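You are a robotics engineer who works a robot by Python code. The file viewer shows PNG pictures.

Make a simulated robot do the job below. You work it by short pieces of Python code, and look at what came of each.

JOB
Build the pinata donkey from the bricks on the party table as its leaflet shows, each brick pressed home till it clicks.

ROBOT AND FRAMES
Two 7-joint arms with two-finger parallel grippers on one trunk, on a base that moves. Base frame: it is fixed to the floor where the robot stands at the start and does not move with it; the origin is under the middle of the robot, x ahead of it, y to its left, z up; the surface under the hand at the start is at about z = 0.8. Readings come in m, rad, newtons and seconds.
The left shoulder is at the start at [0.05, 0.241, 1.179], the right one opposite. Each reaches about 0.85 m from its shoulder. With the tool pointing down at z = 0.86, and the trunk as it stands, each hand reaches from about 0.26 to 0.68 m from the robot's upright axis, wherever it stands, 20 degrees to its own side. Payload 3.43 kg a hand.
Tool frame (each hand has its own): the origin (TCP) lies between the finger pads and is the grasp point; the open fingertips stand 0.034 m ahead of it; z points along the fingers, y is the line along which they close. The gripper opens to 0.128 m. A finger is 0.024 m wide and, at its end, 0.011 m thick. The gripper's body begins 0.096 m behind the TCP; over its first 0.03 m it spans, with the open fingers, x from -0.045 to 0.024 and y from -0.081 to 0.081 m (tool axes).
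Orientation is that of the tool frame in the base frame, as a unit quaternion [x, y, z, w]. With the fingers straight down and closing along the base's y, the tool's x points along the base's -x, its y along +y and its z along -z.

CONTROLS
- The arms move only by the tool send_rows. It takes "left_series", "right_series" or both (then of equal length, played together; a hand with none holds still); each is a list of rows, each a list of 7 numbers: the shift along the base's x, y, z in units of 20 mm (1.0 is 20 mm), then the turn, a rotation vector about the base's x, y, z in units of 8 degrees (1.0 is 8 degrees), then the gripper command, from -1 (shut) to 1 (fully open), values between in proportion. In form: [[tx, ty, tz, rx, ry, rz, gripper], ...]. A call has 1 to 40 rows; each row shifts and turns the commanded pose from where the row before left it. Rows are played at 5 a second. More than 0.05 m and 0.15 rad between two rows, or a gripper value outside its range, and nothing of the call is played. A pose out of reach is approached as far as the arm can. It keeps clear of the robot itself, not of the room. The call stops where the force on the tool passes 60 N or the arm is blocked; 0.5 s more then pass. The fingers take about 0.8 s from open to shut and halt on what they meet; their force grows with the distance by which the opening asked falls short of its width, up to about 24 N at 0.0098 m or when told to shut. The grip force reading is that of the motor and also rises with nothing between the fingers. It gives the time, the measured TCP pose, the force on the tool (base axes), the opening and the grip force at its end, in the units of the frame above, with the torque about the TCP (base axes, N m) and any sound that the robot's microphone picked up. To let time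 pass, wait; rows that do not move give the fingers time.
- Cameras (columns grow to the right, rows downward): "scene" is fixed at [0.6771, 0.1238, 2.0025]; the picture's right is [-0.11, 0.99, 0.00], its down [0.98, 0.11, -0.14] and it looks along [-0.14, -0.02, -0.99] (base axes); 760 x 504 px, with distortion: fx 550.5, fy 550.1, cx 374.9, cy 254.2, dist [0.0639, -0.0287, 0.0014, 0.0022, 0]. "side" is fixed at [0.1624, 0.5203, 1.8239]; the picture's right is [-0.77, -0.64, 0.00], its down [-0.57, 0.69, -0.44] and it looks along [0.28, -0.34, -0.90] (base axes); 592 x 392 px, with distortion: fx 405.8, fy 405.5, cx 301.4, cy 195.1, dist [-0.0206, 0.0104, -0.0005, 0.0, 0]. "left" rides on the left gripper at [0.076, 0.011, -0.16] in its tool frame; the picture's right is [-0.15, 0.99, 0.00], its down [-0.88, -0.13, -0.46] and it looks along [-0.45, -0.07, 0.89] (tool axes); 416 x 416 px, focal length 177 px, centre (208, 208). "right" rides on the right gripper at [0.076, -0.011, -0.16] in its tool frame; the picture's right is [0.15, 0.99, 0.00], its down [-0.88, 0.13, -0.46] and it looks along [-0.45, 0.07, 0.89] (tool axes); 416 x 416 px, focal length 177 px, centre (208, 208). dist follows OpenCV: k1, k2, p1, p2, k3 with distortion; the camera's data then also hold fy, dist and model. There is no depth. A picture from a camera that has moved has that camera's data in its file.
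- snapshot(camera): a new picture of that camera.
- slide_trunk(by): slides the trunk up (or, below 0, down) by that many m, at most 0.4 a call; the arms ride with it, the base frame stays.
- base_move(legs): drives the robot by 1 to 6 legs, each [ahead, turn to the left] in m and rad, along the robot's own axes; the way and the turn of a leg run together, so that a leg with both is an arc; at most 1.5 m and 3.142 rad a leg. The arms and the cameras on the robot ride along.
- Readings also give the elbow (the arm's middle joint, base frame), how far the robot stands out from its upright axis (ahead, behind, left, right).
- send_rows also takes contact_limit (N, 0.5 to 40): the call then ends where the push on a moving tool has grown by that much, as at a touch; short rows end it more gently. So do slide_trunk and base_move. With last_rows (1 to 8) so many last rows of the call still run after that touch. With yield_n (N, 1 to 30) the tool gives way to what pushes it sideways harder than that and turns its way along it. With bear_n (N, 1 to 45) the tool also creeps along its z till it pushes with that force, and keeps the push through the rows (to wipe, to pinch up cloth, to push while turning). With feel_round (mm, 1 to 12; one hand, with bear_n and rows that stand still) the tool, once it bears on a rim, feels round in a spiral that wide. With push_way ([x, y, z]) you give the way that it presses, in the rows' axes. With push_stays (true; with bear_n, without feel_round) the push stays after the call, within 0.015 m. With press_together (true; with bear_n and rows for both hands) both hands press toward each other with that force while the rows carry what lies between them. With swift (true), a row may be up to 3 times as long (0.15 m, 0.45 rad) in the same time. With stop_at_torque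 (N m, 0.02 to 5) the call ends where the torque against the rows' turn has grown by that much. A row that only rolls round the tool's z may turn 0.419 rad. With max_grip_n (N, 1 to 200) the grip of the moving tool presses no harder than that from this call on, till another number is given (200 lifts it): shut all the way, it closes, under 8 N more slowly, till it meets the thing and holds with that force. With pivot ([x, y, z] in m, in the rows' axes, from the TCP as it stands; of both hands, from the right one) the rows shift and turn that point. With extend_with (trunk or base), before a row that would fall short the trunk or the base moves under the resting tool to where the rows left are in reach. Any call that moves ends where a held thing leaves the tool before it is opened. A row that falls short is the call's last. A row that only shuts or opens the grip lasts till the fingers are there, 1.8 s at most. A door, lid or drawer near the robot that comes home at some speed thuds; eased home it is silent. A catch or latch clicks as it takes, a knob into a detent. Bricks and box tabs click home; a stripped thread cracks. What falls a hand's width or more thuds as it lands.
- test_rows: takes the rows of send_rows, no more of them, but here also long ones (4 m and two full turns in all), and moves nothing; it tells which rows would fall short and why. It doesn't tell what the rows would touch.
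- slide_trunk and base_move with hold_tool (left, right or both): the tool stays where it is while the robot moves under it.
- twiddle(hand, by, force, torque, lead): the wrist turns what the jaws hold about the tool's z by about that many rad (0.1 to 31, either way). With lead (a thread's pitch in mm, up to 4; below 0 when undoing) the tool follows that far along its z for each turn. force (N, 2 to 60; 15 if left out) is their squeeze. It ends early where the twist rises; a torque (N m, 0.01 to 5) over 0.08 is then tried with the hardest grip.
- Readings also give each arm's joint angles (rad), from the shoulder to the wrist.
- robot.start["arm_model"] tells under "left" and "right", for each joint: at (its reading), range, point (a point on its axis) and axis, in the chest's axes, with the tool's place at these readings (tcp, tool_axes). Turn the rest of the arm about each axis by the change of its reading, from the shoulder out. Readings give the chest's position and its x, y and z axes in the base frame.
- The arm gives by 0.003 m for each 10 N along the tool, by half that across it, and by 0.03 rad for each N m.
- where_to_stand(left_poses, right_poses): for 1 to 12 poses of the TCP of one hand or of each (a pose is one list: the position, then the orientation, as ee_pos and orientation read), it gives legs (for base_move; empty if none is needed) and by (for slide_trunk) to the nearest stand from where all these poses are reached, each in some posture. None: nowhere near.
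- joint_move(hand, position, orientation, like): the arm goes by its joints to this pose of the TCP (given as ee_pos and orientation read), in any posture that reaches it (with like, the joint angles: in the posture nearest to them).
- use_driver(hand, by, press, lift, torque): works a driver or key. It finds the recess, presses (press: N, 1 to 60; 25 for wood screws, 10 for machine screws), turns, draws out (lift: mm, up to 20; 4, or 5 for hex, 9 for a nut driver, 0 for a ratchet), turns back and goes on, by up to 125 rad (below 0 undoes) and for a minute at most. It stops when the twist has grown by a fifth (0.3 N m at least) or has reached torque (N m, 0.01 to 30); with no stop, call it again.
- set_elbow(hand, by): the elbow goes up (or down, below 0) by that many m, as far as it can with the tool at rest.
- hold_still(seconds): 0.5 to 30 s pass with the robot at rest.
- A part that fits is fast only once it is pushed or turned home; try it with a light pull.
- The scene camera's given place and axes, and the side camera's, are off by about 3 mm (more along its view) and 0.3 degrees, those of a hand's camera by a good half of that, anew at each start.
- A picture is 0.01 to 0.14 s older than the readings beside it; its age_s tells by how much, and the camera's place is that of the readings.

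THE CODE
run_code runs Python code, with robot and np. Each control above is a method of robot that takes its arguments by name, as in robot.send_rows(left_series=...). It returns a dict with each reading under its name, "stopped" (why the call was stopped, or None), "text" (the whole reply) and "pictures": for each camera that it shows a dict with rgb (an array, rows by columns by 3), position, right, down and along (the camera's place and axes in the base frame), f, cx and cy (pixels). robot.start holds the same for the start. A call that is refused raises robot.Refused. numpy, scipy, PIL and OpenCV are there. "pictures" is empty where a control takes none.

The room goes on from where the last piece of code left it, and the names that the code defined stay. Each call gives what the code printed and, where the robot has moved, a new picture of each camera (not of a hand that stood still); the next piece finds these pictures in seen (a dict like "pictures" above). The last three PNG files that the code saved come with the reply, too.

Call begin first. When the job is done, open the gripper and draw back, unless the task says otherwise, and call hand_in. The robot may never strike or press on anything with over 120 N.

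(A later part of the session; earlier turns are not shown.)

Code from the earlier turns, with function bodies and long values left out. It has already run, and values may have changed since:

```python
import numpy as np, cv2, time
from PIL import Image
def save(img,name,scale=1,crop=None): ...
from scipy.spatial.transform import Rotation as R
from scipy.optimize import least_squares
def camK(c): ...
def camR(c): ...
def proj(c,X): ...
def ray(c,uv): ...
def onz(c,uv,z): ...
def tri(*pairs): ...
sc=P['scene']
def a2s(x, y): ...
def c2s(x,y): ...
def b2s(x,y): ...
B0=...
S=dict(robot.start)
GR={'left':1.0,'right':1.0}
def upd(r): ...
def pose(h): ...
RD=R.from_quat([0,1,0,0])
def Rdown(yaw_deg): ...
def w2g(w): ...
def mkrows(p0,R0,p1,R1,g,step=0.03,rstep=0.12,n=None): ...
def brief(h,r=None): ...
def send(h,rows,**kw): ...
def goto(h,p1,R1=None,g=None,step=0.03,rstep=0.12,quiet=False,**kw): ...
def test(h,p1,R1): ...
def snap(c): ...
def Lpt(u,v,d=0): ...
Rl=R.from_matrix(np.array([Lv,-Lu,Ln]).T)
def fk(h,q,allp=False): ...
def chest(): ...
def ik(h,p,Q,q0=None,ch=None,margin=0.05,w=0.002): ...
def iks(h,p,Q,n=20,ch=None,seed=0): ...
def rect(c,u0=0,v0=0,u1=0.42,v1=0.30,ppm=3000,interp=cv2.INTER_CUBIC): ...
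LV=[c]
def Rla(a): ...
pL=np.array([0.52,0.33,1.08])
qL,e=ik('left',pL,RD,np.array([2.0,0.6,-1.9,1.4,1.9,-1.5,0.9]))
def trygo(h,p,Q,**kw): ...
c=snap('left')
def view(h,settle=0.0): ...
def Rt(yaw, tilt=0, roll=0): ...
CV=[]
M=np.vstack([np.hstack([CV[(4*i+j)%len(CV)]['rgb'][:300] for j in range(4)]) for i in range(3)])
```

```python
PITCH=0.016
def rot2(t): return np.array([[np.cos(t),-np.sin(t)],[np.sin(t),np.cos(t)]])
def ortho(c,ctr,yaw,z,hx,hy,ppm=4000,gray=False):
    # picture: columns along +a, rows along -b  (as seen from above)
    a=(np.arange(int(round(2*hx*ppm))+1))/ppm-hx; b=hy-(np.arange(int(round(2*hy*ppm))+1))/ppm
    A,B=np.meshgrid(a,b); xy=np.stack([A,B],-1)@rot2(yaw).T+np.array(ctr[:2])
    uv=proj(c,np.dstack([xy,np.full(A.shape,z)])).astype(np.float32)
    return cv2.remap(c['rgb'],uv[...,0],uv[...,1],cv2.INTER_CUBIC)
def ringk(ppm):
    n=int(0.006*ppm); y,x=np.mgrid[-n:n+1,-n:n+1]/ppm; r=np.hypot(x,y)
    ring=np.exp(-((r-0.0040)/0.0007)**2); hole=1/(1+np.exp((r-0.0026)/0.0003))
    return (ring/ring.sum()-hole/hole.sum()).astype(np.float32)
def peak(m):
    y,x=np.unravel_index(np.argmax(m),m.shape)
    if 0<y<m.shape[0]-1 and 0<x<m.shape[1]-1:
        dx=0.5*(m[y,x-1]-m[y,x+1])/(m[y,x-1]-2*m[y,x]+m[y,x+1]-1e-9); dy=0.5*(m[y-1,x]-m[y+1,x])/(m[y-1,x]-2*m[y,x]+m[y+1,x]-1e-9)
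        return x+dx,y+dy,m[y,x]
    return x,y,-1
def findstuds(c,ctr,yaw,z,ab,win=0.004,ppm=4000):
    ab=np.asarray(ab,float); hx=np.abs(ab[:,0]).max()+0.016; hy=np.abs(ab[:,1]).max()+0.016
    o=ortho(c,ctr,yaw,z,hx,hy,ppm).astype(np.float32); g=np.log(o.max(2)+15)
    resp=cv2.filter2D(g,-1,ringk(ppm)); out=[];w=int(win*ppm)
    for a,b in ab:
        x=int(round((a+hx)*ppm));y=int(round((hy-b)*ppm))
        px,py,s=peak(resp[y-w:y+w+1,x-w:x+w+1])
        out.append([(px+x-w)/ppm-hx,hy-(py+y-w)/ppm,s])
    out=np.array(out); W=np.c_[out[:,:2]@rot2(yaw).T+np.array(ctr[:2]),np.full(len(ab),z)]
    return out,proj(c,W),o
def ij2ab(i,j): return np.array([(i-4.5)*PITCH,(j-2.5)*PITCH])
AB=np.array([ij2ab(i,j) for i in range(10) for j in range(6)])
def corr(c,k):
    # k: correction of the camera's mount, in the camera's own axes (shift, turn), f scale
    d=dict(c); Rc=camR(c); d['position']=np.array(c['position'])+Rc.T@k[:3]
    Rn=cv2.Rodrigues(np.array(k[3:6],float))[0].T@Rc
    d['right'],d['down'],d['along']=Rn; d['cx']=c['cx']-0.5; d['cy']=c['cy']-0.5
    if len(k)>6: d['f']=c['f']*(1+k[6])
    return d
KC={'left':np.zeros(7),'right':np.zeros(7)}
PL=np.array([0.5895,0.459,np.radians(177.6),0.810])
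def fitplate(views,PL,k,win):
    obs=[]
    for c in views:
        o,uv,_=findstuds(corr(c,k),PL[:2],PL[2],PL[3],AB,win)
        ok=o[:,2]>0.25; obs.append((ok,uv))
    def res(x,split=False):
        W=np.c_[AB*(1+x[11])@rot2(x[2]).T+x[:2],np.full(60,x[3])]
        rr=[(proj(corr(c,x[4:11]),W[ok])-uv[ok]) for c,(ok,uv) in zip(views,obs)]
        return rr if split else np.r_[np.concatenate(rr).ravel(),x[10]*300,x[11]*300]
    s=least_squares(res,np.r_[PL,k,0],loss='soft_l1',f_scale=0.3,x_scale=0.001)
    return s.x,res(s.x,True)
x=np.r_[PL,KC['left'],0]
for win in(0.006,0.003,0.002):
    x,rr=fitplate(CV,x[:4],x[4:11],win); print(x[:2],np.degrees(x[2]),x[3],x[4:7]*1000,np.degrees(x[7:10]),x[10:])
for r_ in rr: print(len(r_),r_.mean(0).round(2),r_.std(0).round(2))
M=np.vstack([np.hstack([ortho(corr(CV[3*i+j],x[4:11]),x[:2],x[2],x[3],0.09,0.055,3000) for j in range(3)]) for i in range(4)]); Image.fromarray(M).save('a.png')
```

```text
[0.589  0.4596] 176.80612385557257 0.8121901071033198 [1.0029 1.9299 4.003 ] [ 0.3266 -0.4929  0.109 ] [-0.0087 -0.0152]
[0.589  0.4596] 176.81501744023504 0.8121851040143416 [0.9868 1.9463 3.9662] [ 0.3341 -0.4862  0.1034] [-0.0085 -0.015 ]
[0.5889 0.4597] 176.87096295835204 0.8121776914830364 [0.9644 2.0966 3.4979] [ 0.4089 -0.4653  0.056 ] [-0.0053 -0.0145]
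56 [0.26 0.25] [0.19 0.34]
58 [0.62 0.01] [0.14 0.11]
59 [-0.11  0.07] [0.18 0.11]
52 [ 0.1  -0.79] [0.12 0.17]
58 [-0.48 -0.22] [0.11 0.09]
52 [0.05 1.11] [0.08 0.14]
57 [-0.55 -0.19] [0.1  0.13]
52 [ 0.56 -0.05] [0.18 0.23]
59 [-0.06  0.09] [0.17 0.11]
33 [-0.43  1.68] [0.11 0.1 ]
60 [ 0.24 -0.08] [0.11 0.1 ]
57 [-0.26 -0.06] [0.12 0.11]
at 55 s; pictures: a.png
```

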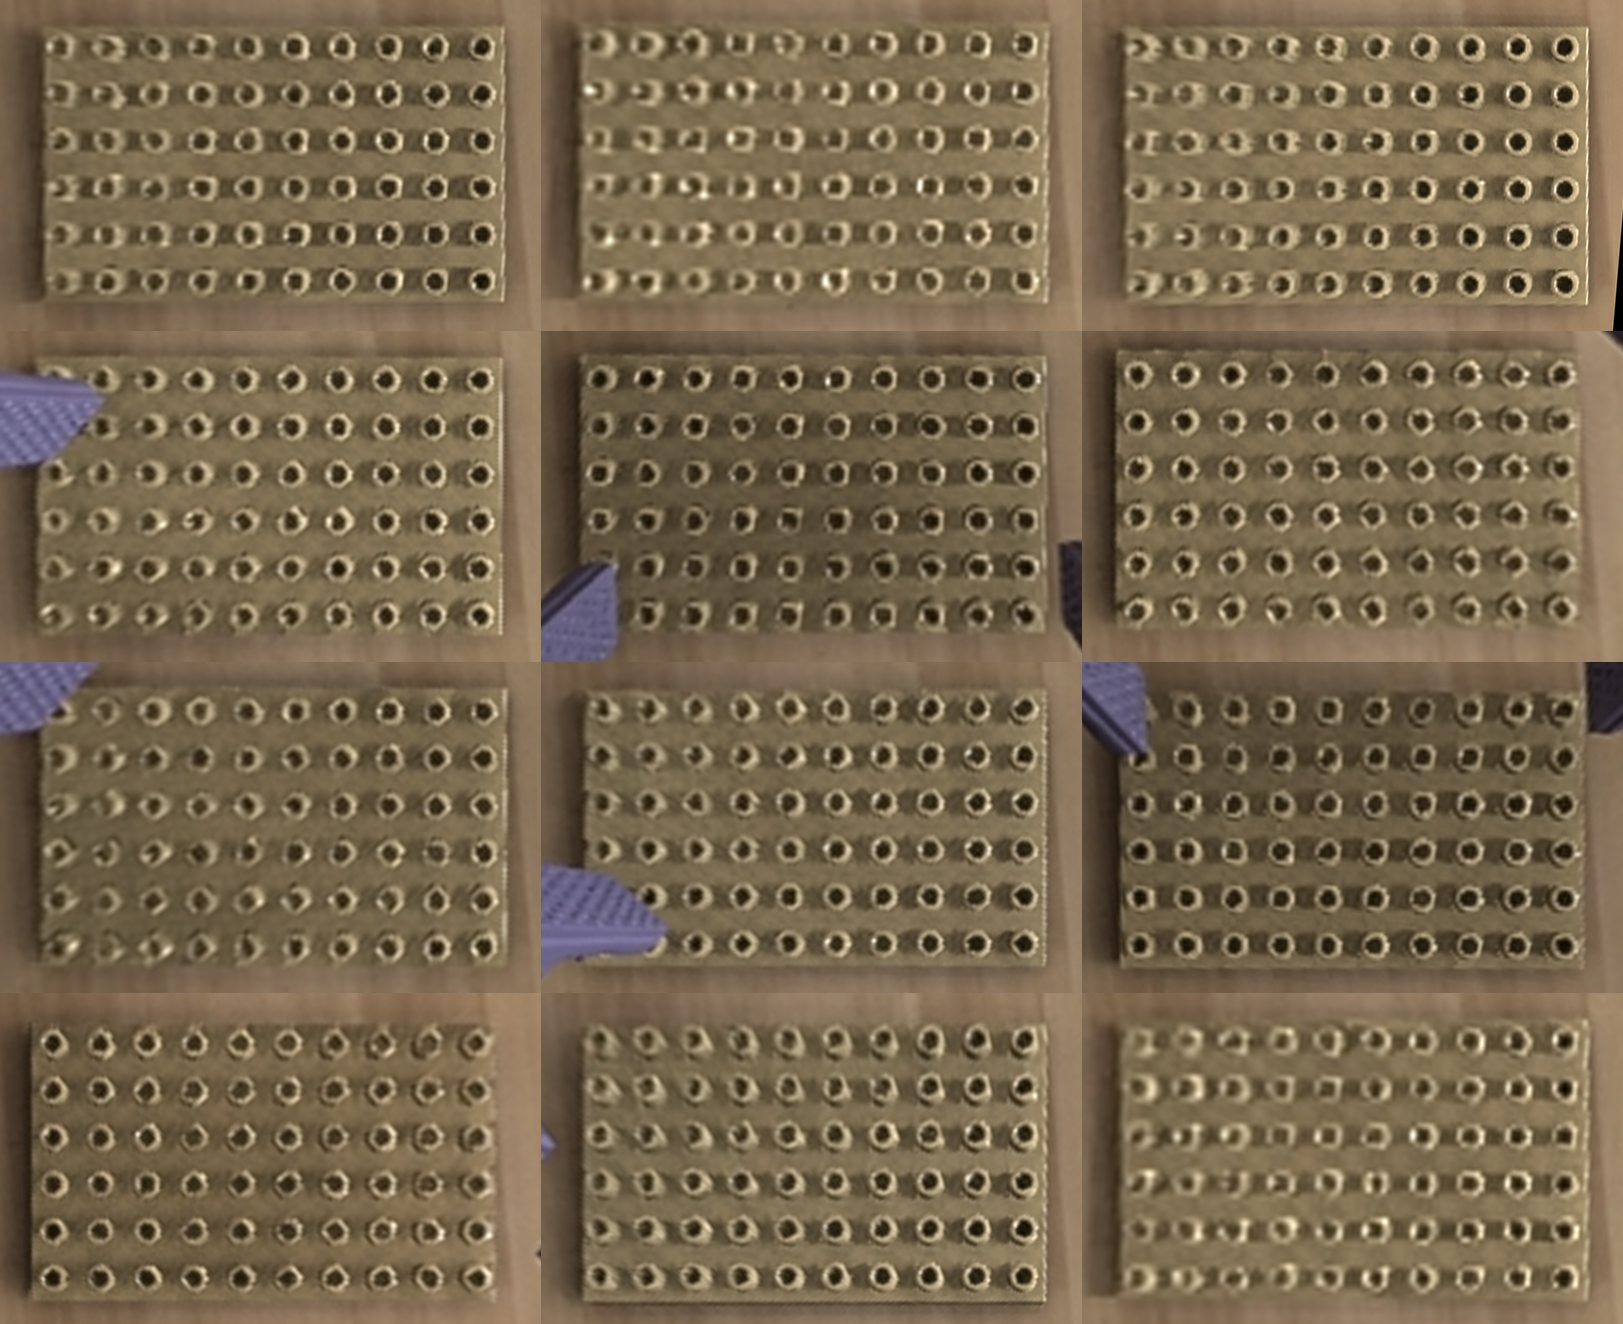

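```python
PL=x[:4].copy(); KC['left']=x[4:11].copy(); sc_=1+x[11]
OBS=[]
for c in CV:
    o,uv,_=findstuds(corr(c,KC['left']),PL[:2],PL[2],PL[3],AB*sc_,0.004); OBS.append((o[:,2]>0.25,uv))
# intrinsics check
def shiftcam(c,d,piv):
    e=dict(c); Rm=cv2.Rodrigues(np.array(d[3:6],float))[0]
    e['position']=Rm@(np.array(c['position'])-piv)+piv+d[:3]
    e['right'],e['down'],e['along']=camR(c)@Rm.T
    return e
def bundle(sp=0.0005,sr=0.002,fixf=False):
    n=len(CV)
    def res(x):
        W=np.c_[AB*(1+x[11])@rot2(x[2]).T+x[:2],np.full(60,x[3])]; D=x[12:].reshape(n,6)
        rr=[(proj(shiftcam(corr(c,x[4:11]),d,c['tcp']),W[ok])-uv[ok]).ravel()/0.15 for c,(ok,uv),d in zip(CV,OBS,D)]
        return np.r_[np.concatenate(rr),(D/np.r_[[sp]*3,[sr]*3]).ravel(),x[10]*(1e5 if fixf else 100),x[4:7]/0.002,x[7:10]/0.004]
    s=least_squares(res,np.r_[PL,KC['left'],sc_-1,np.zeros(6*n)],loss='soft_l1',f_scale=2,x_scale=0.001,max_nfev=15); x=s.x
    print(x[:2],np.degrees(x[2]),x[3],x[4:7]*1000,np.degrees(x[7:10]),x[10:12])
    D=x[12:].reshape(n,6); print(np.c_[D[:,:3]*1000,np.degrees(D[:,3:])].round(2)); return x
xb=bundle(0.001,0.003)
for c in CV:
    Q=R.from_quat(c['quat']); p,Rm=fk('left',c['q'])
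    print((Q.inv().apply(c['position']-c['tcp'])*1000).round(2),np.degrees((Q.inv()*R.from_matrix(camR(c).T)).as_rotvec()).round(2),((c['tcp']-p-chest()[0])*1000).round(1),np.degrees((Q*R.from_matrix(Rm).inv()).as_rotvec()).round(2))
```

```text
[0.5893 0.4597] 177.08108041080416 0.8106548006823802 [-0.4949  2.0632  1.2643] [ 0.3986 -0.0778  0.0055] [ 0.0025 -0.008 ]
[[ 0.09  0.35  1.29  0.   -0.09 -0.08]
 [ 0.28  0.54 -0.26  0.06  0.05 -0.01]
 [ 0.56  0.22 -1.35 -0.1  -0.22 -0.07]
 [-0.94 -0.49 -0.37 -0.03 -0.13  0.  ]
 [ 0.66 -0.29 -0.65 -0.14 -0.17  0.04]
 [-0.4   0.86  0.54 -0.03 -0.04 -0.05]
 [ 0.25 -0.82  0.01 -0.26 -0.09 -0.02]
 [ 0.35  0.66  0.77  0.07 -0.23  0.04]
 [ 0.07 -0.08 -0.02  0.13 -0.24  0.1 ]
 [-1.6  -0.55  0.5   0.03 -0.1  -0.05]
 [ 0.4   0.31 -0.63  0.13 -0.08  0.03]
 [-0.1  -0.71  0.16 -0.03  0.06  0.06]]
[  76.82   10.11 -159.31] [-20.05 -23.38  96.27] [  1.6   1.6 -14.5] [ 0.11 -0.08  0.04]
[  74.54    9.83 -160.27] [-20.11 -23.22  96.36] [-0.2  0.5 -9.1] [-0.07 -0.05  0.04]
[  76.     11.59 -160.57] [-19.99 -23.11  96.33] [ 0.3 -0.7 -9. ] [-0.05  0.03  0.01]
[  74.02   10.87 -160.45] [-19.95 -23.26  96.29] [ 0.2 -0.5 -4.1] [ 0.04 -0.02  0.01]
[  76.44   12.89 -160.63] [-20.14 -23.23  96.39] [ 2.1  0.3 -0.9] [ 0.    0.   -0.07]
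[  76.12   12.98 -159.15] [-20.06 -23.14  96.35] [2.5 0.4 2.3] [-0.02 -0.02 -0.01]
[  75.39   11.65 -159.84] [-20.06 -23.27  96.38] [0.3 0.9 6.9] [-0.05  0.06  0.1 ]
[  75.64    9.8  -158.37] [-20.1  -23.15  96.37] [1.  0.4 7.4] [-0.06  0.12 -0.06]
[  75.64   11.45 -159.66] [-19.97 -23.31  96.4 ] [0.8 1.1 7.3] [ 0.03 -0.07  0.04]
[  77.77   11.37 -159.05] [-20.07 -23.13  96.28] [ 0.7 -0.9  6.8] [ 0.01  0.08 -0.07]
[  74.84   11.44 -160.1 ] [-20.01 -23.35  96.36] [0.2 0.4 6.4] [-0.02  0.08  0.13]
[  75.06   11.12 -160.1 ] [-20.24 -23.22  96.45] [ 0.1  0.7 -0.9] [-0.13  0.13 -0.02]
at 55 s; pictures: none, as the robot has not moved
```

```python
PL=xb[:4].copy(); KC['left']=xb[4:11].copy(); KC['left'][6]=0; PITCH=0.0159
AB=np.array([ij2ab(i,j) for i in range(10) for j in range(6)])
def platefit(c,mask=None,win=0.004,PL0=None):
    PL0=PL if PL0 is None else PL0
    cc=corr(c,KC[c['hand']]); o,uv,_=findstuds(cc,PL0[:2],PL0[2],PL0[3],AB,win); ok=o[:,2]>0.25
    if mask is not None: ok&=mask
    def res(x): return (proj(cc,np.c_[AB@rot2(x[2]).T+x[:2],np.full(60,x[3])][ok])-uv[ok]).ravel()
    s=least_squares(res,PL0,loss='soft_l1',f_scale=0.2,x_scale=0.001); return s.x,ok.sum(),np.std(s.fun)
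goto('left',[0.60,0.457,0.87],RD)
for i in range(7):
    c=view('left',[0,0.5,0.5,1,1,2,3][i]); f=platefit(c)
    print(S['clock'],c['tcp'],c['quat'],c['position'],(f[0]-c['position'][[0,1,2,2]]*[1,1,0,1]),f[0][[0,1,3]],S['chest position'],S['robot x, y, heading'])
```

```text
left t=55.9 p [0.6001 0.4569 0.8704] rv [0.11 0.11 0.11] F [0.5, 0.0, 0.1] T [-0.03, 0.0, 0.0] w 0.128 gf 0.1 stop None
55.9 [0.6001 0.4569 0.8704] [-0.001  1.     0.001 -0.001] [0.524  0.4672 1.0305] [ 0.0641 -0.0083  3.0904 -0.2203] [0.5881 0.4589 0.8102] [0.0514, 0.0002, 1.1842] [0.0512, -0.002, -0.001]
56.4 [0.6002 0.4572 0.8699] [-0.001  1.     0.001 -0.001] [0.5251 0.468  1.0294] [ 0.0645 -0.0089  3.0904 -0.2195] [0.5896 0.4591 0.8099] [0.0514, 0.0003, 1.1842] [0.0512, -0.002, -0.001]
56.9 [0.6002 0.4572 0.87  ] [-0.001  1.     0.001 -0.001] [0.5252 0.468  1.0295] [ 0.0645 -0.0089  3.0903 -0.2196] [0.5897 0.4591 0.8099] [0.0515, 0.0003, 1.1842] [0.0512, -0.002, -0.001]
57.9 [0.6002 0.4572 0.87  ] [-0.001  1.     0.001 -0.001] [0.5252 0.468  1.0295] [ 0.0645 -0.0089  3.0903 -0.2196] [0.5897 0.4591 0.8099] [0.0515, 0.0003, 1.1842] [0.0512, -0.002, -0.001]
58.9 [0.6003 0.4571 0.87  ] [-0.001  1.     0.001 -0.001] [0.5252 0.468  1.0295] [ 0.0645 -0.0089  3.0903 -0.2196] [0.5897 0.4591 0.8099] [0.0515, 0.0003, 1.1842] [0.0512, -0.002, -0.001]
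60.9 [0.6002 0.4572 0.87  ] [-0.001  1.     0.001 -0.001] [0.5252 0.468  1.0295] [ 0.0645 -0.0089  3.0902 -0.2196] [0.5897 0.4591 0.8099] [0.0515, 0.0003, 1.1842] [0.0512, -0.002, -0.001]
63.9 [0.6002 0.4572 0.87  ] [-0.001  1.     0.001 -0.001] [0.5252 0.468  1.0295] [ 0.0645 -0.0089  3.0903 -0.2196] [0.5897 0.4591 0.8099] [0.0515, 0.0003, 1.1842] [0.0512, -0.002, -0.001]
at 64 s; pictures: scene, left, side
```

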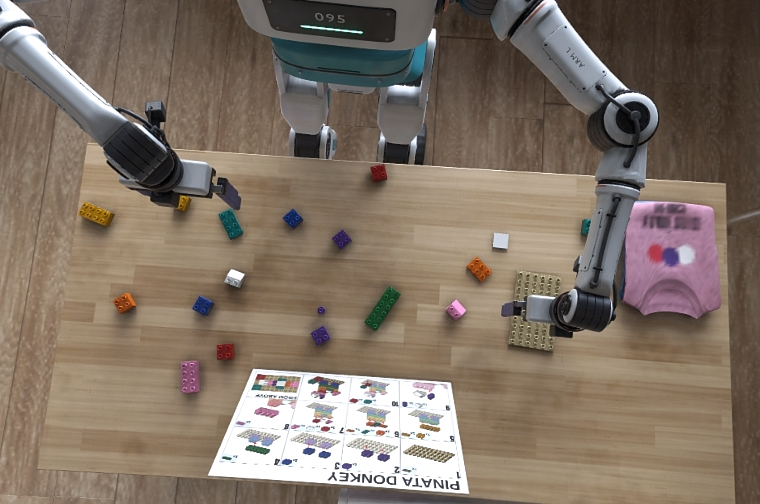

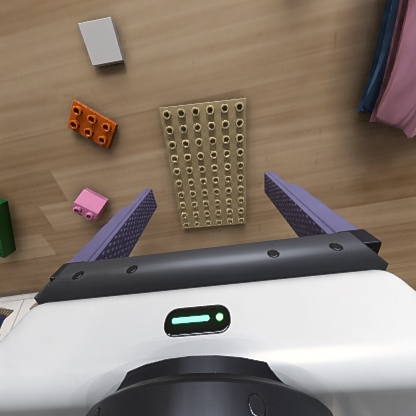

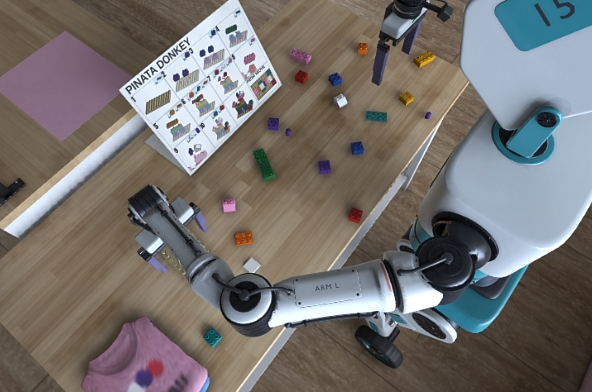

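```python
n=len(CV); D=xb[12:].reshape(n,6)
CC=[shiftcam(corr(c,xb[4:11]),d,c['tcp']) for c,d in zip(CV,D)]
def gridab(na,nb): return np.array([[(i-(na-1)/2)*PITCH,(j-(nb-1)/2)*PITCH] for i in range(na) for j in range(nb)])
def multifit(cams,x0,ab,wins=(0.006,0.003),fixz=False):
    x=np.array(x0,float)
    for win in wins:
        obs=[]
        for c in cams:
            o,uv,_=findstuds(c,x[:2],x[2],x[3],ab,win); ok=(o[:,2]>0.2)&(uv.min(1)>4)&(uv.max(1)<412); obs.append((ok,uv))
        z0=x[3]
        def res(x): return np.concatenate([(proj(c,np.c_[ab@rot2(x[2]).T+x[:2],np.full(len(ab),x[3])])-uv)[ok].ravel() for c,(ok,uv) in zip(cams,obs)]+[[(x[3]-z0)*(1e6 if fixz else 1)]])
        s=least_squares(res,x,loss='soft_l1',f_scale=0.2,x_scale=0.001); x=s.x
    return x,[o[0].sum() for o in obs],np.median(np.abs(s.fun))
xo=multifit([CC[i] for i in(0,1,3,4,5,6,11)],[0.516,0.332,np.radians(42),0.8105],gridab(3,2)); print(xo)
xt=multifit([CC[i] for i in(3,6,9)],[0.3975,0.564,np.radians(0),0.823],gridab(2,2)); print(xt)
ims=[ortho(CC[i],xo[0][:2],xo[0][2],xo[0][3],0.04,0.04,5000) for i in (0,3,4,5)]
ims2=[ortho(CC[i],[0.447,0.3725],0,0.8064,0.04,0.04,5000) for i in (0,4,5,7)]
ims3=[ortho(CC[i],[0.608,0.289],0,0.823,0.04,0.04,5000) for i in (0,2,3,6)]
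Image.fromarray(np.vstack([np.hstack(ims),np.hstack(ims2),np.hstack(ims3)])).save('a.png')
```

```text
(array([0.5138, 0.3352, 0.8838, 0.8109]), [np.int64(6), np.int64(6), np.int64(6), np.int64(5), np.int64(6), np.int64(6), np.int64(6)], np.float64(0.060327079825583496))
(array([ 0.3983,  0.5642, -0.0669,  0.8233]), [np.int64(4), np.int64(4), np.int64(4)], np.float64(0.09370130538459875))
at 64 s; pictures: a.png
```

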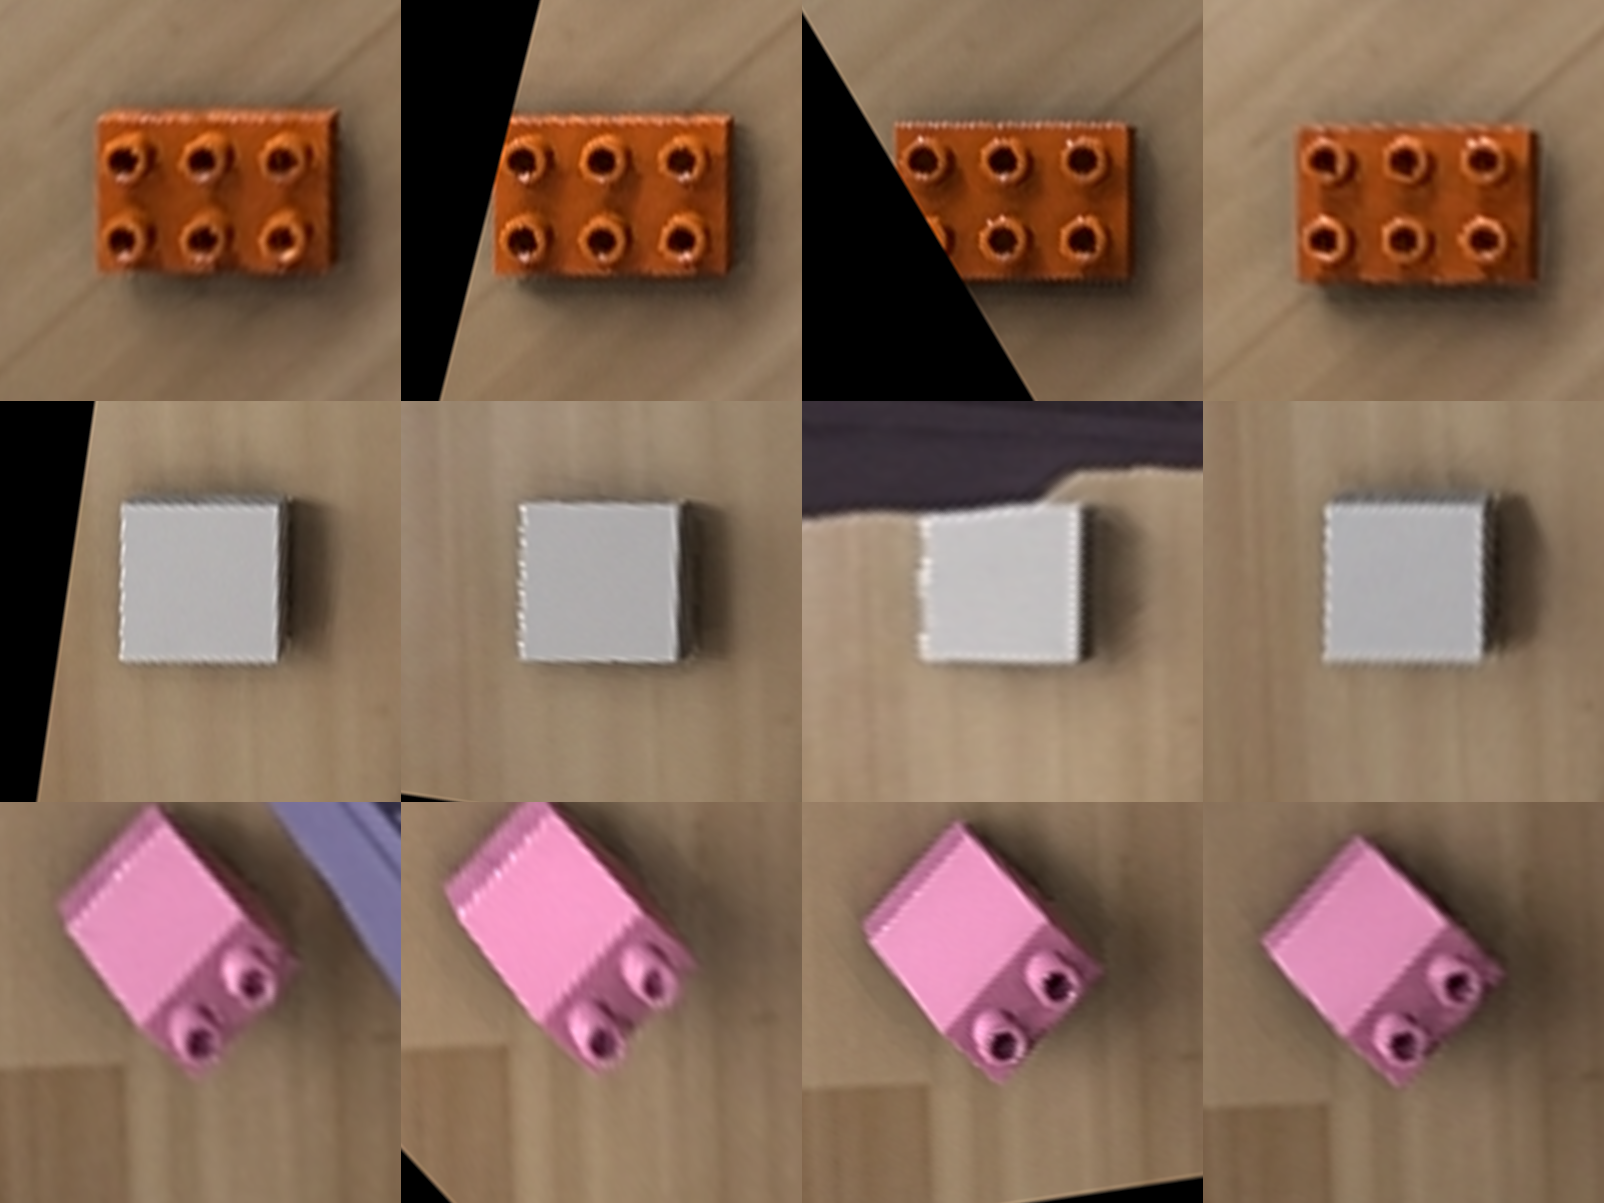

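```python
CMD={h:[*pose(h),1] for h in('left','right')}
LOG=[]
def resync(h): CMD[h]=[*pose(h),1]
def extra(r):
    keep=[l for l in r['text'].split('\n') if not any(l.startswith(k) for k in('clock','left_','right_','trunk travel','robot x','stands out','chest ','left joints','right joints','stops so far'))]
    if keep: print('   >>',' | '.join(keep))
def send(h,rows,**kw):
    r=upd(robot.send_rows(**{h+'_series':rows},**kw)); GR[h]=rows[-1][6]; LOG.append(r['text']); extra(r)
    p,Q,n=CMD[h]; pm,Qm=pose(h)
    for w in rows:
        p=p+np.array(w[:3])*0.02; Q=R.from_rotvec(np.array(w[3:6])*np.radians(8))*Q
    if r['stopped'] or 'bear_n' in kw or np.linalg.norm(pm-p)>0.004: resync(h)
    elif np.linalg.norm(S[h+'_force'])>3: CMD[h]=[p,Q,n]
    else:
        n=min(n+1,8); CMD[h]=[p+(pm-p)/n,R.from_rotvec((Qm*Q.inv()).as_rotvec()/n)*Q,n]
    return r
def goto(h,p1=None,R1=None,g=None,step=0.03,rstep=0.12,quiet=False,**kw):
    p0,R0,_=CMD[h]
    if p1 is None:p1=p0
    if R1 is None:R1=R0
    if g is None:g=GR[h]
    rows=mkrows(p0,R0,p1,R1,g,step,rstep)
    for i in range(0,len(rows),40):
        r=send(h,rows[i:i+40],**kw)
        if r['stopped']: break
    if not quiet or r['stopped']: brief(h)
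    return r
def rel(h,d,rv=(0,0,0),**kw):
    p0,R0,_=CMD[h]; return goto(h,p0+np.array(d,float),R.from_rotvec(np.array(rv,float))*R0,**kw)
def reach(h,*poses):
    p0,R0,_=CMD[h]; rows=[]
    for p,Q in poses: rows+=mkrows(p0,R0,p,Q,GR[h],0.045,0.14); p0,R0=np.array(p,float),Q
    r=robot.test_rows(**{h+'_series':rows}); ok='every row is in reach' in r['text']
    if not ok: print(r['text'])
    return ok
def go(h,p,Q=None,**kw):
    Q=CMD[h][1] if Q is None else Q
    if not reach(h,(p,Q)): raise RuntimeError('out of reach')
    r=goto(h,p,Q,**kw)
    if r['stopped']: raise RuntimeError('stopped')
    return r
def grip(h,w,n=1,**kw):
    r=send(h,[[0,0,0,0,0,0,w2g(w)]]*n,**kw); return r
def search(c,ctr,z,ab,yaws,rad=0.012,ppm=2500):
    H=np.linalg.norm(ab,axis=1).max()+rad+0.008
    o=ortho(c,ctr,0,z,H,H,ppm).astype(np.float32); resp=np.clip(cv2.filter2D(np.log(o.max(2)+15),-1,ringk(ppm)),-0.6,0.6)
    w=int(rad*ppm); best=(-9,)
    for t in yaws:
        acc=0
        for a,b in ab@rot2(t).T:
            x=int(round((a+H)*ppm));y=int(round((H-b)*ppm)); acc=acc+resp[y-w:y+w+1,x-w:x+w+1]
        y,x=np.unravel_index(np.argmax(acc),acc.shape)
        if acc[y,x]/len(ab)>best[0]: best=(acc[y,x]/len(ab),ctr[0]+(x-w)/ppm,ctr[1]-(y-w)/ppm,t)
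    return best
HB=0.0192;HP=0.0064;HS=0.0044;ZT=0.800
SLOPE=np.array([[-PITCH/2,-PITCH/2],[-PITCH/2,PITCH/2]])  # +a is the downhill way
KIND={'22':(2,2,HB,gridab(2,2),90),'24':(4,2,HB,gridab(4,2),180),'26':(6,2,HB,gridab(6,2),180),'p24':(4,2,HP,gridab(4,2),180),'p23':(3,2,HP,gridab(3,2),180),'slope':(2,2,HB,SLOPE,360),'ear':(1,1,HB,gridab(1,1),1),'tile':(2,2,HP,np.zeros((0,2)),90)}
BK={'red_a':'22','ear_a':'ear','yel22':'22','yel24':'24','teal24':'p24','blue_a':'22','pur_a':'22','wslope':'slope','or22':'22','blue_b':'22','ear_b':'ear','pur_b':'22','green':'26','red_b':'22','pink24':'24','pslope':'slope','or23':'p23','tile':'tile','teal22':'22'}
BP={k:np.r_[onz(sc,b2s(*B0[k]),ZT+KIND[BK[k]][2])[:2],0] for k in BK}
def draw(c,x,kind,z0,H=0.045,ppm=5000):
    na,nb,hh,ab,_=KIND[kind]; z=z0+hh+(HS if kind!='tile' else 0); H=max(H,na*0.008+0.012)
    o=ortho(c,x[:2],x[2],z,H,0.035,ppm).copy()
    def px(a,b,zz):
        W=np.r_[rot2(x[2])@[a,b]+x[:2],zz]; p=np.array(c['position']); W=p+(W-p)*(z-p[2])/(W[2]-p[2])
        a,b=rot2(-x[2])@(W[:2]-x[:2]); return (int(round((a+H)*ppm*16)),int(round((0.035-b)*ppm*16)))
    for a,b in ab: cv2.circle(o,px(a,b,z),int(0.0047*ppm*16),(0,255,0),1,cv2.LINE_AA,4)
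    A=na*PITCH/2;B=nb*PITCH/2
    if kind!='ear':
        cs=[(-A,-B),(A,-B),(A,B),(-A,B)]
        for zz,col in((z0+hh,(0,255,255)),(z0,(255,255,0))):
            for a,b in cs: cv2.circle(o,px(a,b,zz),32,col,-1,cv2.LINE_AA,4)
    return o
def locate(c,name,rad=0.012,yaws=None):
    na,nb,hh,ab,sym=KIND[BK[name]]; z=ZT+hh+HS
    if yaws is None: yaws=np.radians(np.arange(0,sym,2.))
    b=search(c,BP[name],z,ab,yaws,rad)
    x,n,e=multifit([c],[b[1],b[2],b[3],z],ab,(0.0025,),True)
    print(name,'score %.2f'%b[0],x[:2],'yaw %.1f'%np.degrees(x[2]),n,'%.2f'%e,'moved',((x[:2]-BP[name][:2])*1000).round(1))
    BP[name]=x[:3].copy(); return draw(c,x,BK[name],ZT)
def sheet(ims,name='a.png',W=1700):
    rows=[[]];w=0
    for im in ims:
        if w+im.shape[1]>W and rows[-1]: rows.append([]);w=0
        rows[-1].append(im);w+=im.shape[1]
    Wm=max(sum(i.shape[1] for i in r) for r in rows); out=[]
    for r in rows:
        hm=max(i.shape[0] for i in r); im=np.hstack([np.pad(i,((0,hm-i.shape[0]),(0,0),(0,0))) for i in r]); out.append(np.pad(im,((0,0),(0,Wm-im.shape[1]),(0,0))))
    Image.fromarray(np.vstack(out)).save(name)
def cview(h):
    c=view(h); return corr(c,KC[h])
go('left',[0.50,0.47,1.0],RD)
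go('right',[0.52,-0.30,0.88],RD); c=cview('right')
ims=[locate(c,k) for k in('ear_a','yel22','teal24','blue_a','yel24')]
go('right',[0.70,-0.25,0.88],Rt(0,20)); c=cview('right')
ims+=[locate(c,k) for k in('wslope','or22','blue_b')]
sheet(ims)
```

```text
left t=65.5 p [0.4996 0.47   1.0012] rv [0.   0.11 0.  ] F [-0.3, 0.0, -0.2] T [0.02, 0.02, -0.03] w 0.128 gf 0.1 stop None
right t=67.3 p [ 0.5191 -0.2998  0.8796] rv [0.   0.23 0.23] F [0.3, -0.5, 0.4] T [-0.03, -0.01, -0.01] w 0.128 gf 0.1 stop None
ear_a score 0.58 [ 0.3536 -0.3321] yaw 0.0 [np.int64(0)] 0.00 moved [  1.2 -12. ]
yel22 score 0.60 [ 0.4394 -0.332 ] yaw 77.3 [np.int64(4)] 0.10 moved [-0.9  0.7]
teal24 score 0.59 [ 0.4736 -0.2179] yaw 33.2 [np.int64(8)] 0.12 moved [-0.9  2.5]
blue_a score 0.52 [ 0.4486 -0.0811] yaw 49.1 [np.int64(4)] 0.10 moved [-0.6  3.1]
yel24 score 0.54 [ 0.4864 -0.5106] yaw 73.8 [np.int64(6)] 0.17 moved [ 0.1 -2.4]
right t=69.1 p [ 0.6993 -0.2501  0.879 ] rv [  0.23 -19.7    0.  ] F [-0.4, -0.1, -0.1] T [0.03, -0.01, -0.01] w 0.128 gf 0.0 stop None
wslope score 0.60 [ 0.5919 -0.1906] yaw 165.7 [np.int64(2)] 0.06 moved [-1.9 -0.1]
or22 score 0.60 [ 0.6715 -0.4174] yaw 38.0 [np.int64(4)] 0.12 moved [ 0.2 -3.5]
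blue_b score 0.54 [ 0.6589 -0.2491] yaw 68.6 [np.int64(4)] 0.09 moved [0.1 0.1]
at 69 s; pictures: scene, right, left, side, a.png
```

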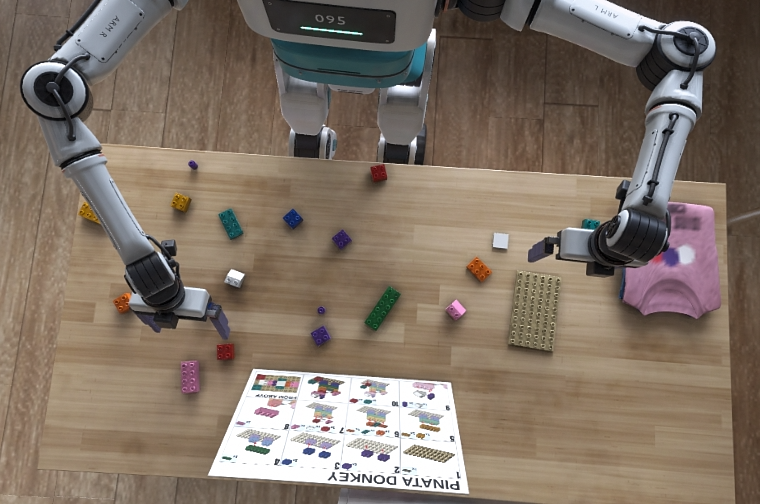

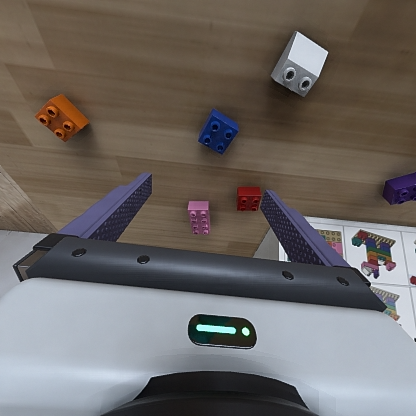

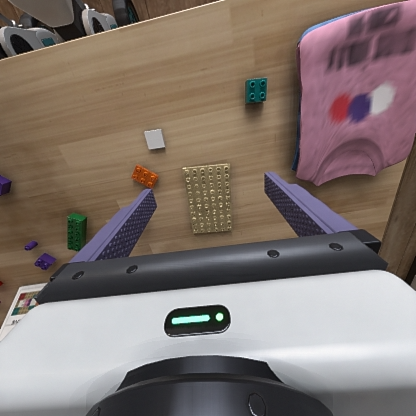

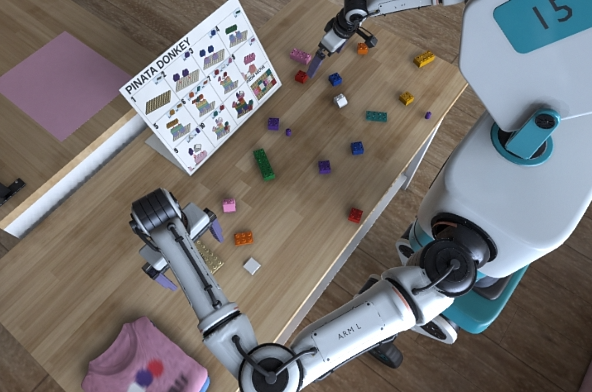

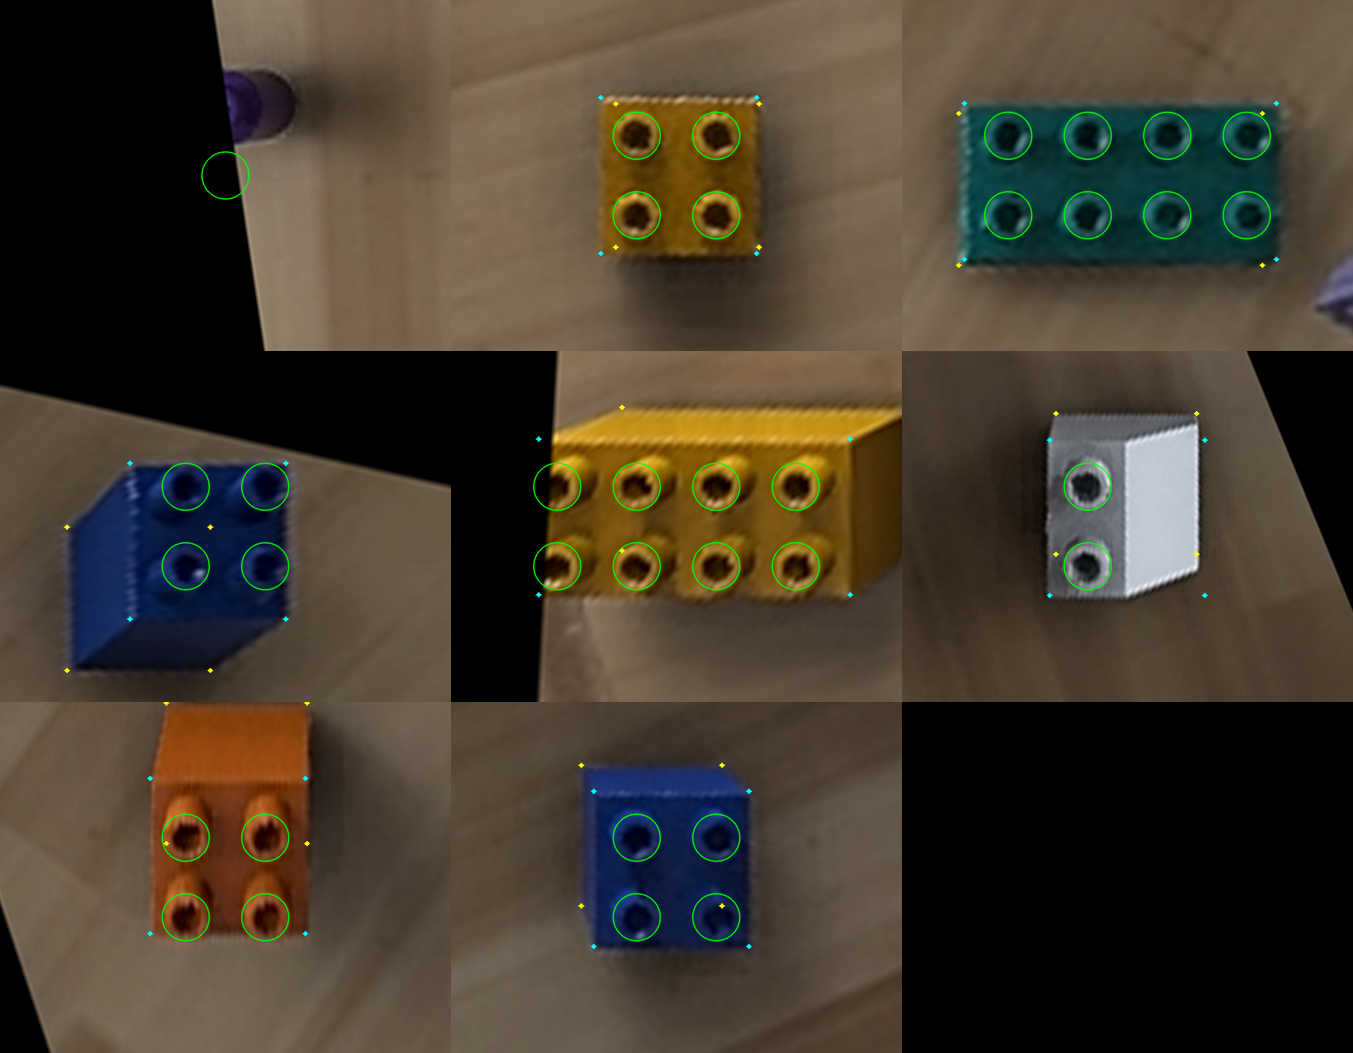

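```python
BP['ear_a']=np.array([0.3525,-0.319,0])
TIP=0.034
def tcp_for(xy,Q,zlow,zg=None):
    # TCP so that the finger's lowest corner is at zlow and its middle line passes xy at height zg
    M=Q.as_matrix(); z=M[:,2]; ztip=zlow+0.012*abs(M[2,0])
    if zg is None: zg=ztip+0.006
    tip=np.r_[xy[:2],zg]+z*(ztip-zg)/z[2]
    return tip-TIP*z
def near(a,ref,mod): return (a-ref+mod/2)%mod-mod/2+ref
go('right',[0.76,-0.23,0.88],Rt(0,35)); c=cview('right')
sheet([locate(c,k) for k in('red_b','pink24','blue_b')])
for k,t in(('pink24',40),('red_b',30)):
    y=near(np.degrees(BP[k][2]),0,90); Q=Rt(y,t); p=tcp_for(BP[k],Q,0.803)
    print(k,y,p,reach('right',(p+[0,0,0.04],Q),(p,Q)),ik('right',p,Q))
```

```text
right t=70.2 p [ 0.7594 -0.2308  0.8797] rv [ -0.23 -35.17  -0.47] F [-0.3, 0.2, -0.6] T [-0.04, -0.01, -0.01] w 0.128 gf 0.2 stop None
red_b score 0.47 [ 0.7474 -0.1867] yaw 9.6 [np.int64(4)] 0.07 moved [-2.4 -0.4]
pink24 score 0.31 [ 0.8061 -0.2522] yaw 11.7 [np.int64(8)] 0.10 moved [-2.6  0.3]
blue_b score 0.60 [ 0.6565 -0.2486] yaw 69.0 [np.int64(4)] 0.08 moved [-2.4  0.5]
pink24 11.71058083856655 [ 0.7897 -0.2556  0.8368] True (array([ 1.4438,  0.5013, -1.9608,  0.9157, -1.6474,  0.4723, -2.7527]), np.float64(7.193416142144855e-05))
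red_b 9.631794747164399 [ 0.7341 -0.1889  0.8384] True (array([ 1.5609,  0.4451, -2.0552,  1.1434, -1.7386,  0.6881, -2.4176]), np.float64(1.767441686346777e-05))
at 70 s; pictures: scene, right, side, a.png
```

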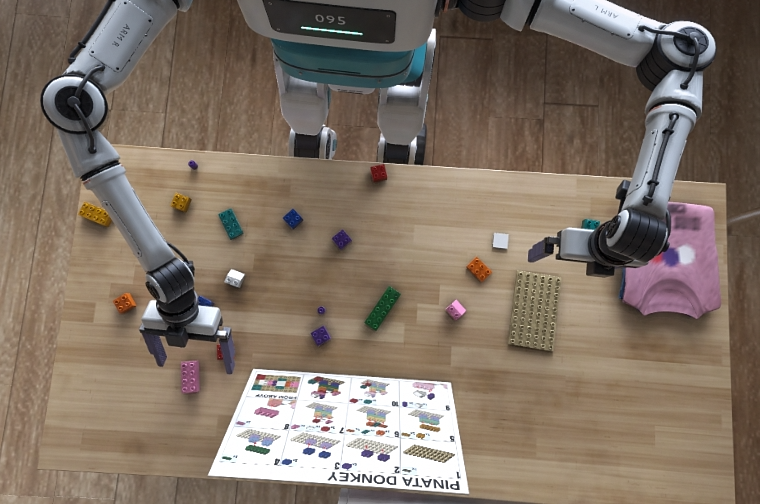

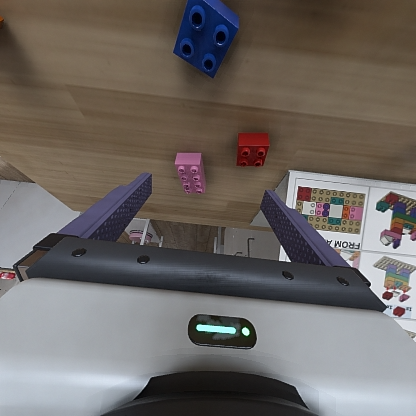

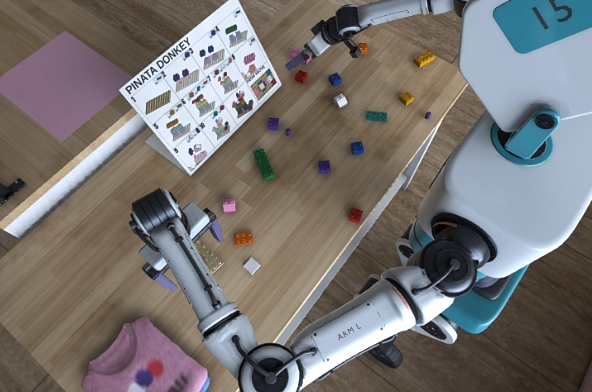

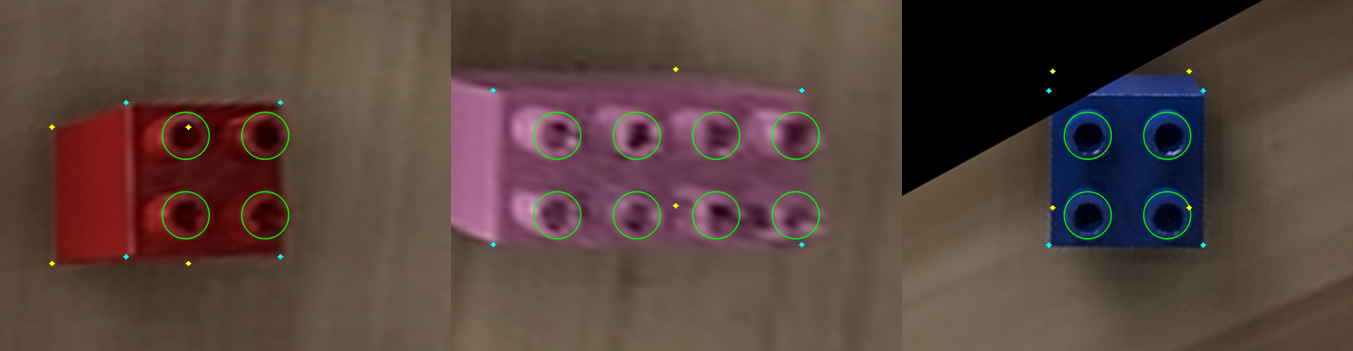

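```python
HELD={}
def pick(h,name,yaw,tilt=0,zlow=0.803,width=0.0318,clear=0.024,relook=True,lift=0.06,off=(0,0),hov=0.04):
    # yaw: wished tool yaw (deg), snapped to the brick's own sides
    def plan():
        y=yaw if BK[name]=='ear' else near(np.degrees(BP[name][2]),yaw,90)
        Q=Rt(y,tilt); xy=BP[name][:2]+rot2(np.radians(y))@np.array(off); return y,Q,tcp_for(xy,Q,zlow,ZT+0.012 if tilt else None)
    y,Q,p=plan()
    if not reach(h,(p+[0,0,hov],Q),(p,Q)): raise RuntimeError('reach')
    go(h,p+[0,0,hov],Q,g=w2g(min(0.128,width+clear+0.01)),quiet=True)
    im=None
    if relook:
        upd(robot.hold_still(seconds=0.5))
        im=locate(cview(h),name,0.005,BP[name][2]+np.radians(np.arange(-6,6.1,1.5)) if BK[name]!='ear' else None); y,Q,p=plan()
    go(h,p+[0,0,0.025],Q,g=w2g(width+clear),quiet=True)
    go(h,p,Q,step=0.006,contact_limit=6,quiet=True)
    grip(h,0); brief(h)
    HELD[h]=dict(name=name,yaw=y,tilt=tilt,p=CMD[h][0].copy(),Q=Q,bp=BP[name].copy(),width=width)
    if abs(S[h+'_width']-width)>0.005: raise RuntimeError('bad width')
    if lift: go(h,p+[0,0,lift],Q,step=0.015,quiet=True)
    return im
def putdown(h,xy,yaw,lift=0.06,clear=0.02):
    H=HELD[h]; dy=np.radians(yaw-H['yaw']); Q=R.from_rotvec([0,0,dy])*H['Q']
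    p=np.r_[np.array(xy)+rot2(dy)@(H['p'][:2]-H['bp'][:2]),H['p'][2]]
    if not reach(h,(p+[0,0,lift],Q),(p,Q)): raise RuntimeError('reach')
    go(h,p+[0,0,lift],Q,quiet=True); go(h,p+[0,0,0.008],Q,step=0.015,quiet=True)
    goto(h,p+[0,0,-0.0003],Q,step=0.003,contact_limit=3)
    grip(h,H['width']+clear); go(h,p+[0,0,lift],Q,step=0.02,quiet=True)
    BP[H['name']]=np.r_[xy,H['bp'][2]+dy]; HELD[h]=None
im=pick('right','red_b',10,30); sheet([im]); brief('right')
```

```text
red_b score 0.39 [ 0.7505 -0.1862] yaw 10.9 [np.int64(4)] 0.14 moved [3.1 0.4]
right t=74.8 p [ 0.7357 -0.189   0.8377] rv [  2.55 -30.19  10.68] F [-0.5, -0.2, -1.0] T [-0.01, 0.0, 0.03] w 0.0309 gf 23.6 stop None
right t=76.4 p [ 0.7353 -0.1888  0.8988] rv [  2.67 -30.19  10.68] F [-0.4, -0.4, 0.3] T [0.01, -0.02, 0.03] w 0.0308 gf 23.9 stop None
at 76 s; pictures: scene, right, side, a.png
```

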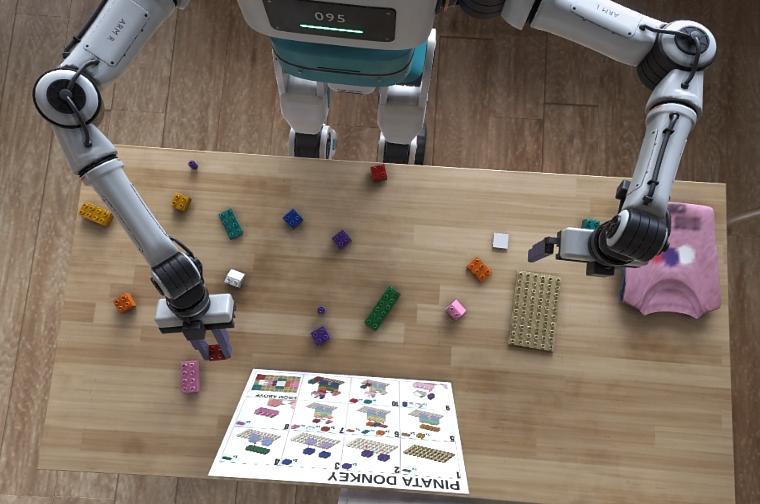

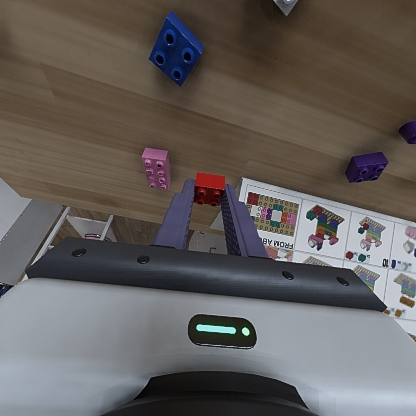

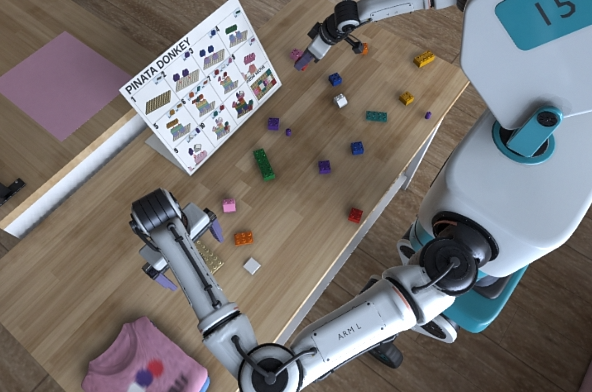

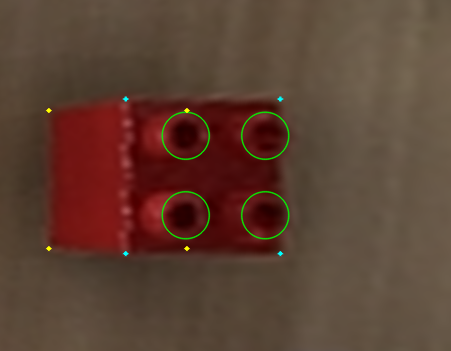

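```python
putdown('right',(0.635,-0.085),5)
im=pick('right','pink24',10,40); 
putdown('right',(0.565,-0.005),15)
sheet([im])
```

```text
right t=80.3 p [ 0.6203 -0.0869  0.8383] rv [  1.39 -29.8    5.1 ] F [0.1, 0.1, -0.2] T [0.02, -0.06, 0.01] w 0.0308 gf 23.8 stop None
pink24 score 0.35 [ 0.8069 -0.2533] yaw 10.9 [np.int64(7)] 0.11 moved [ 0.8 -1.1]
right t=88.0 p [ 0.7876 -0.2574  0.8372] rv [  3.75 -39.81  10.42] F [0.0, 0.1, -0.2] T [0.02, -0.03, 0.03] w 0.0307 gf 23.8 stop None
right t=94.4 p [ 0.5459 -0.0104  0.8375] rv [  5.05 -39.89  14.43] F [-0.5, -0.1, 0.4] T [0.01, 0.03, 0.02] w 0.0307 gf 24.0 stop None
at 96 s; pictures: scene, right, side, a.png
```

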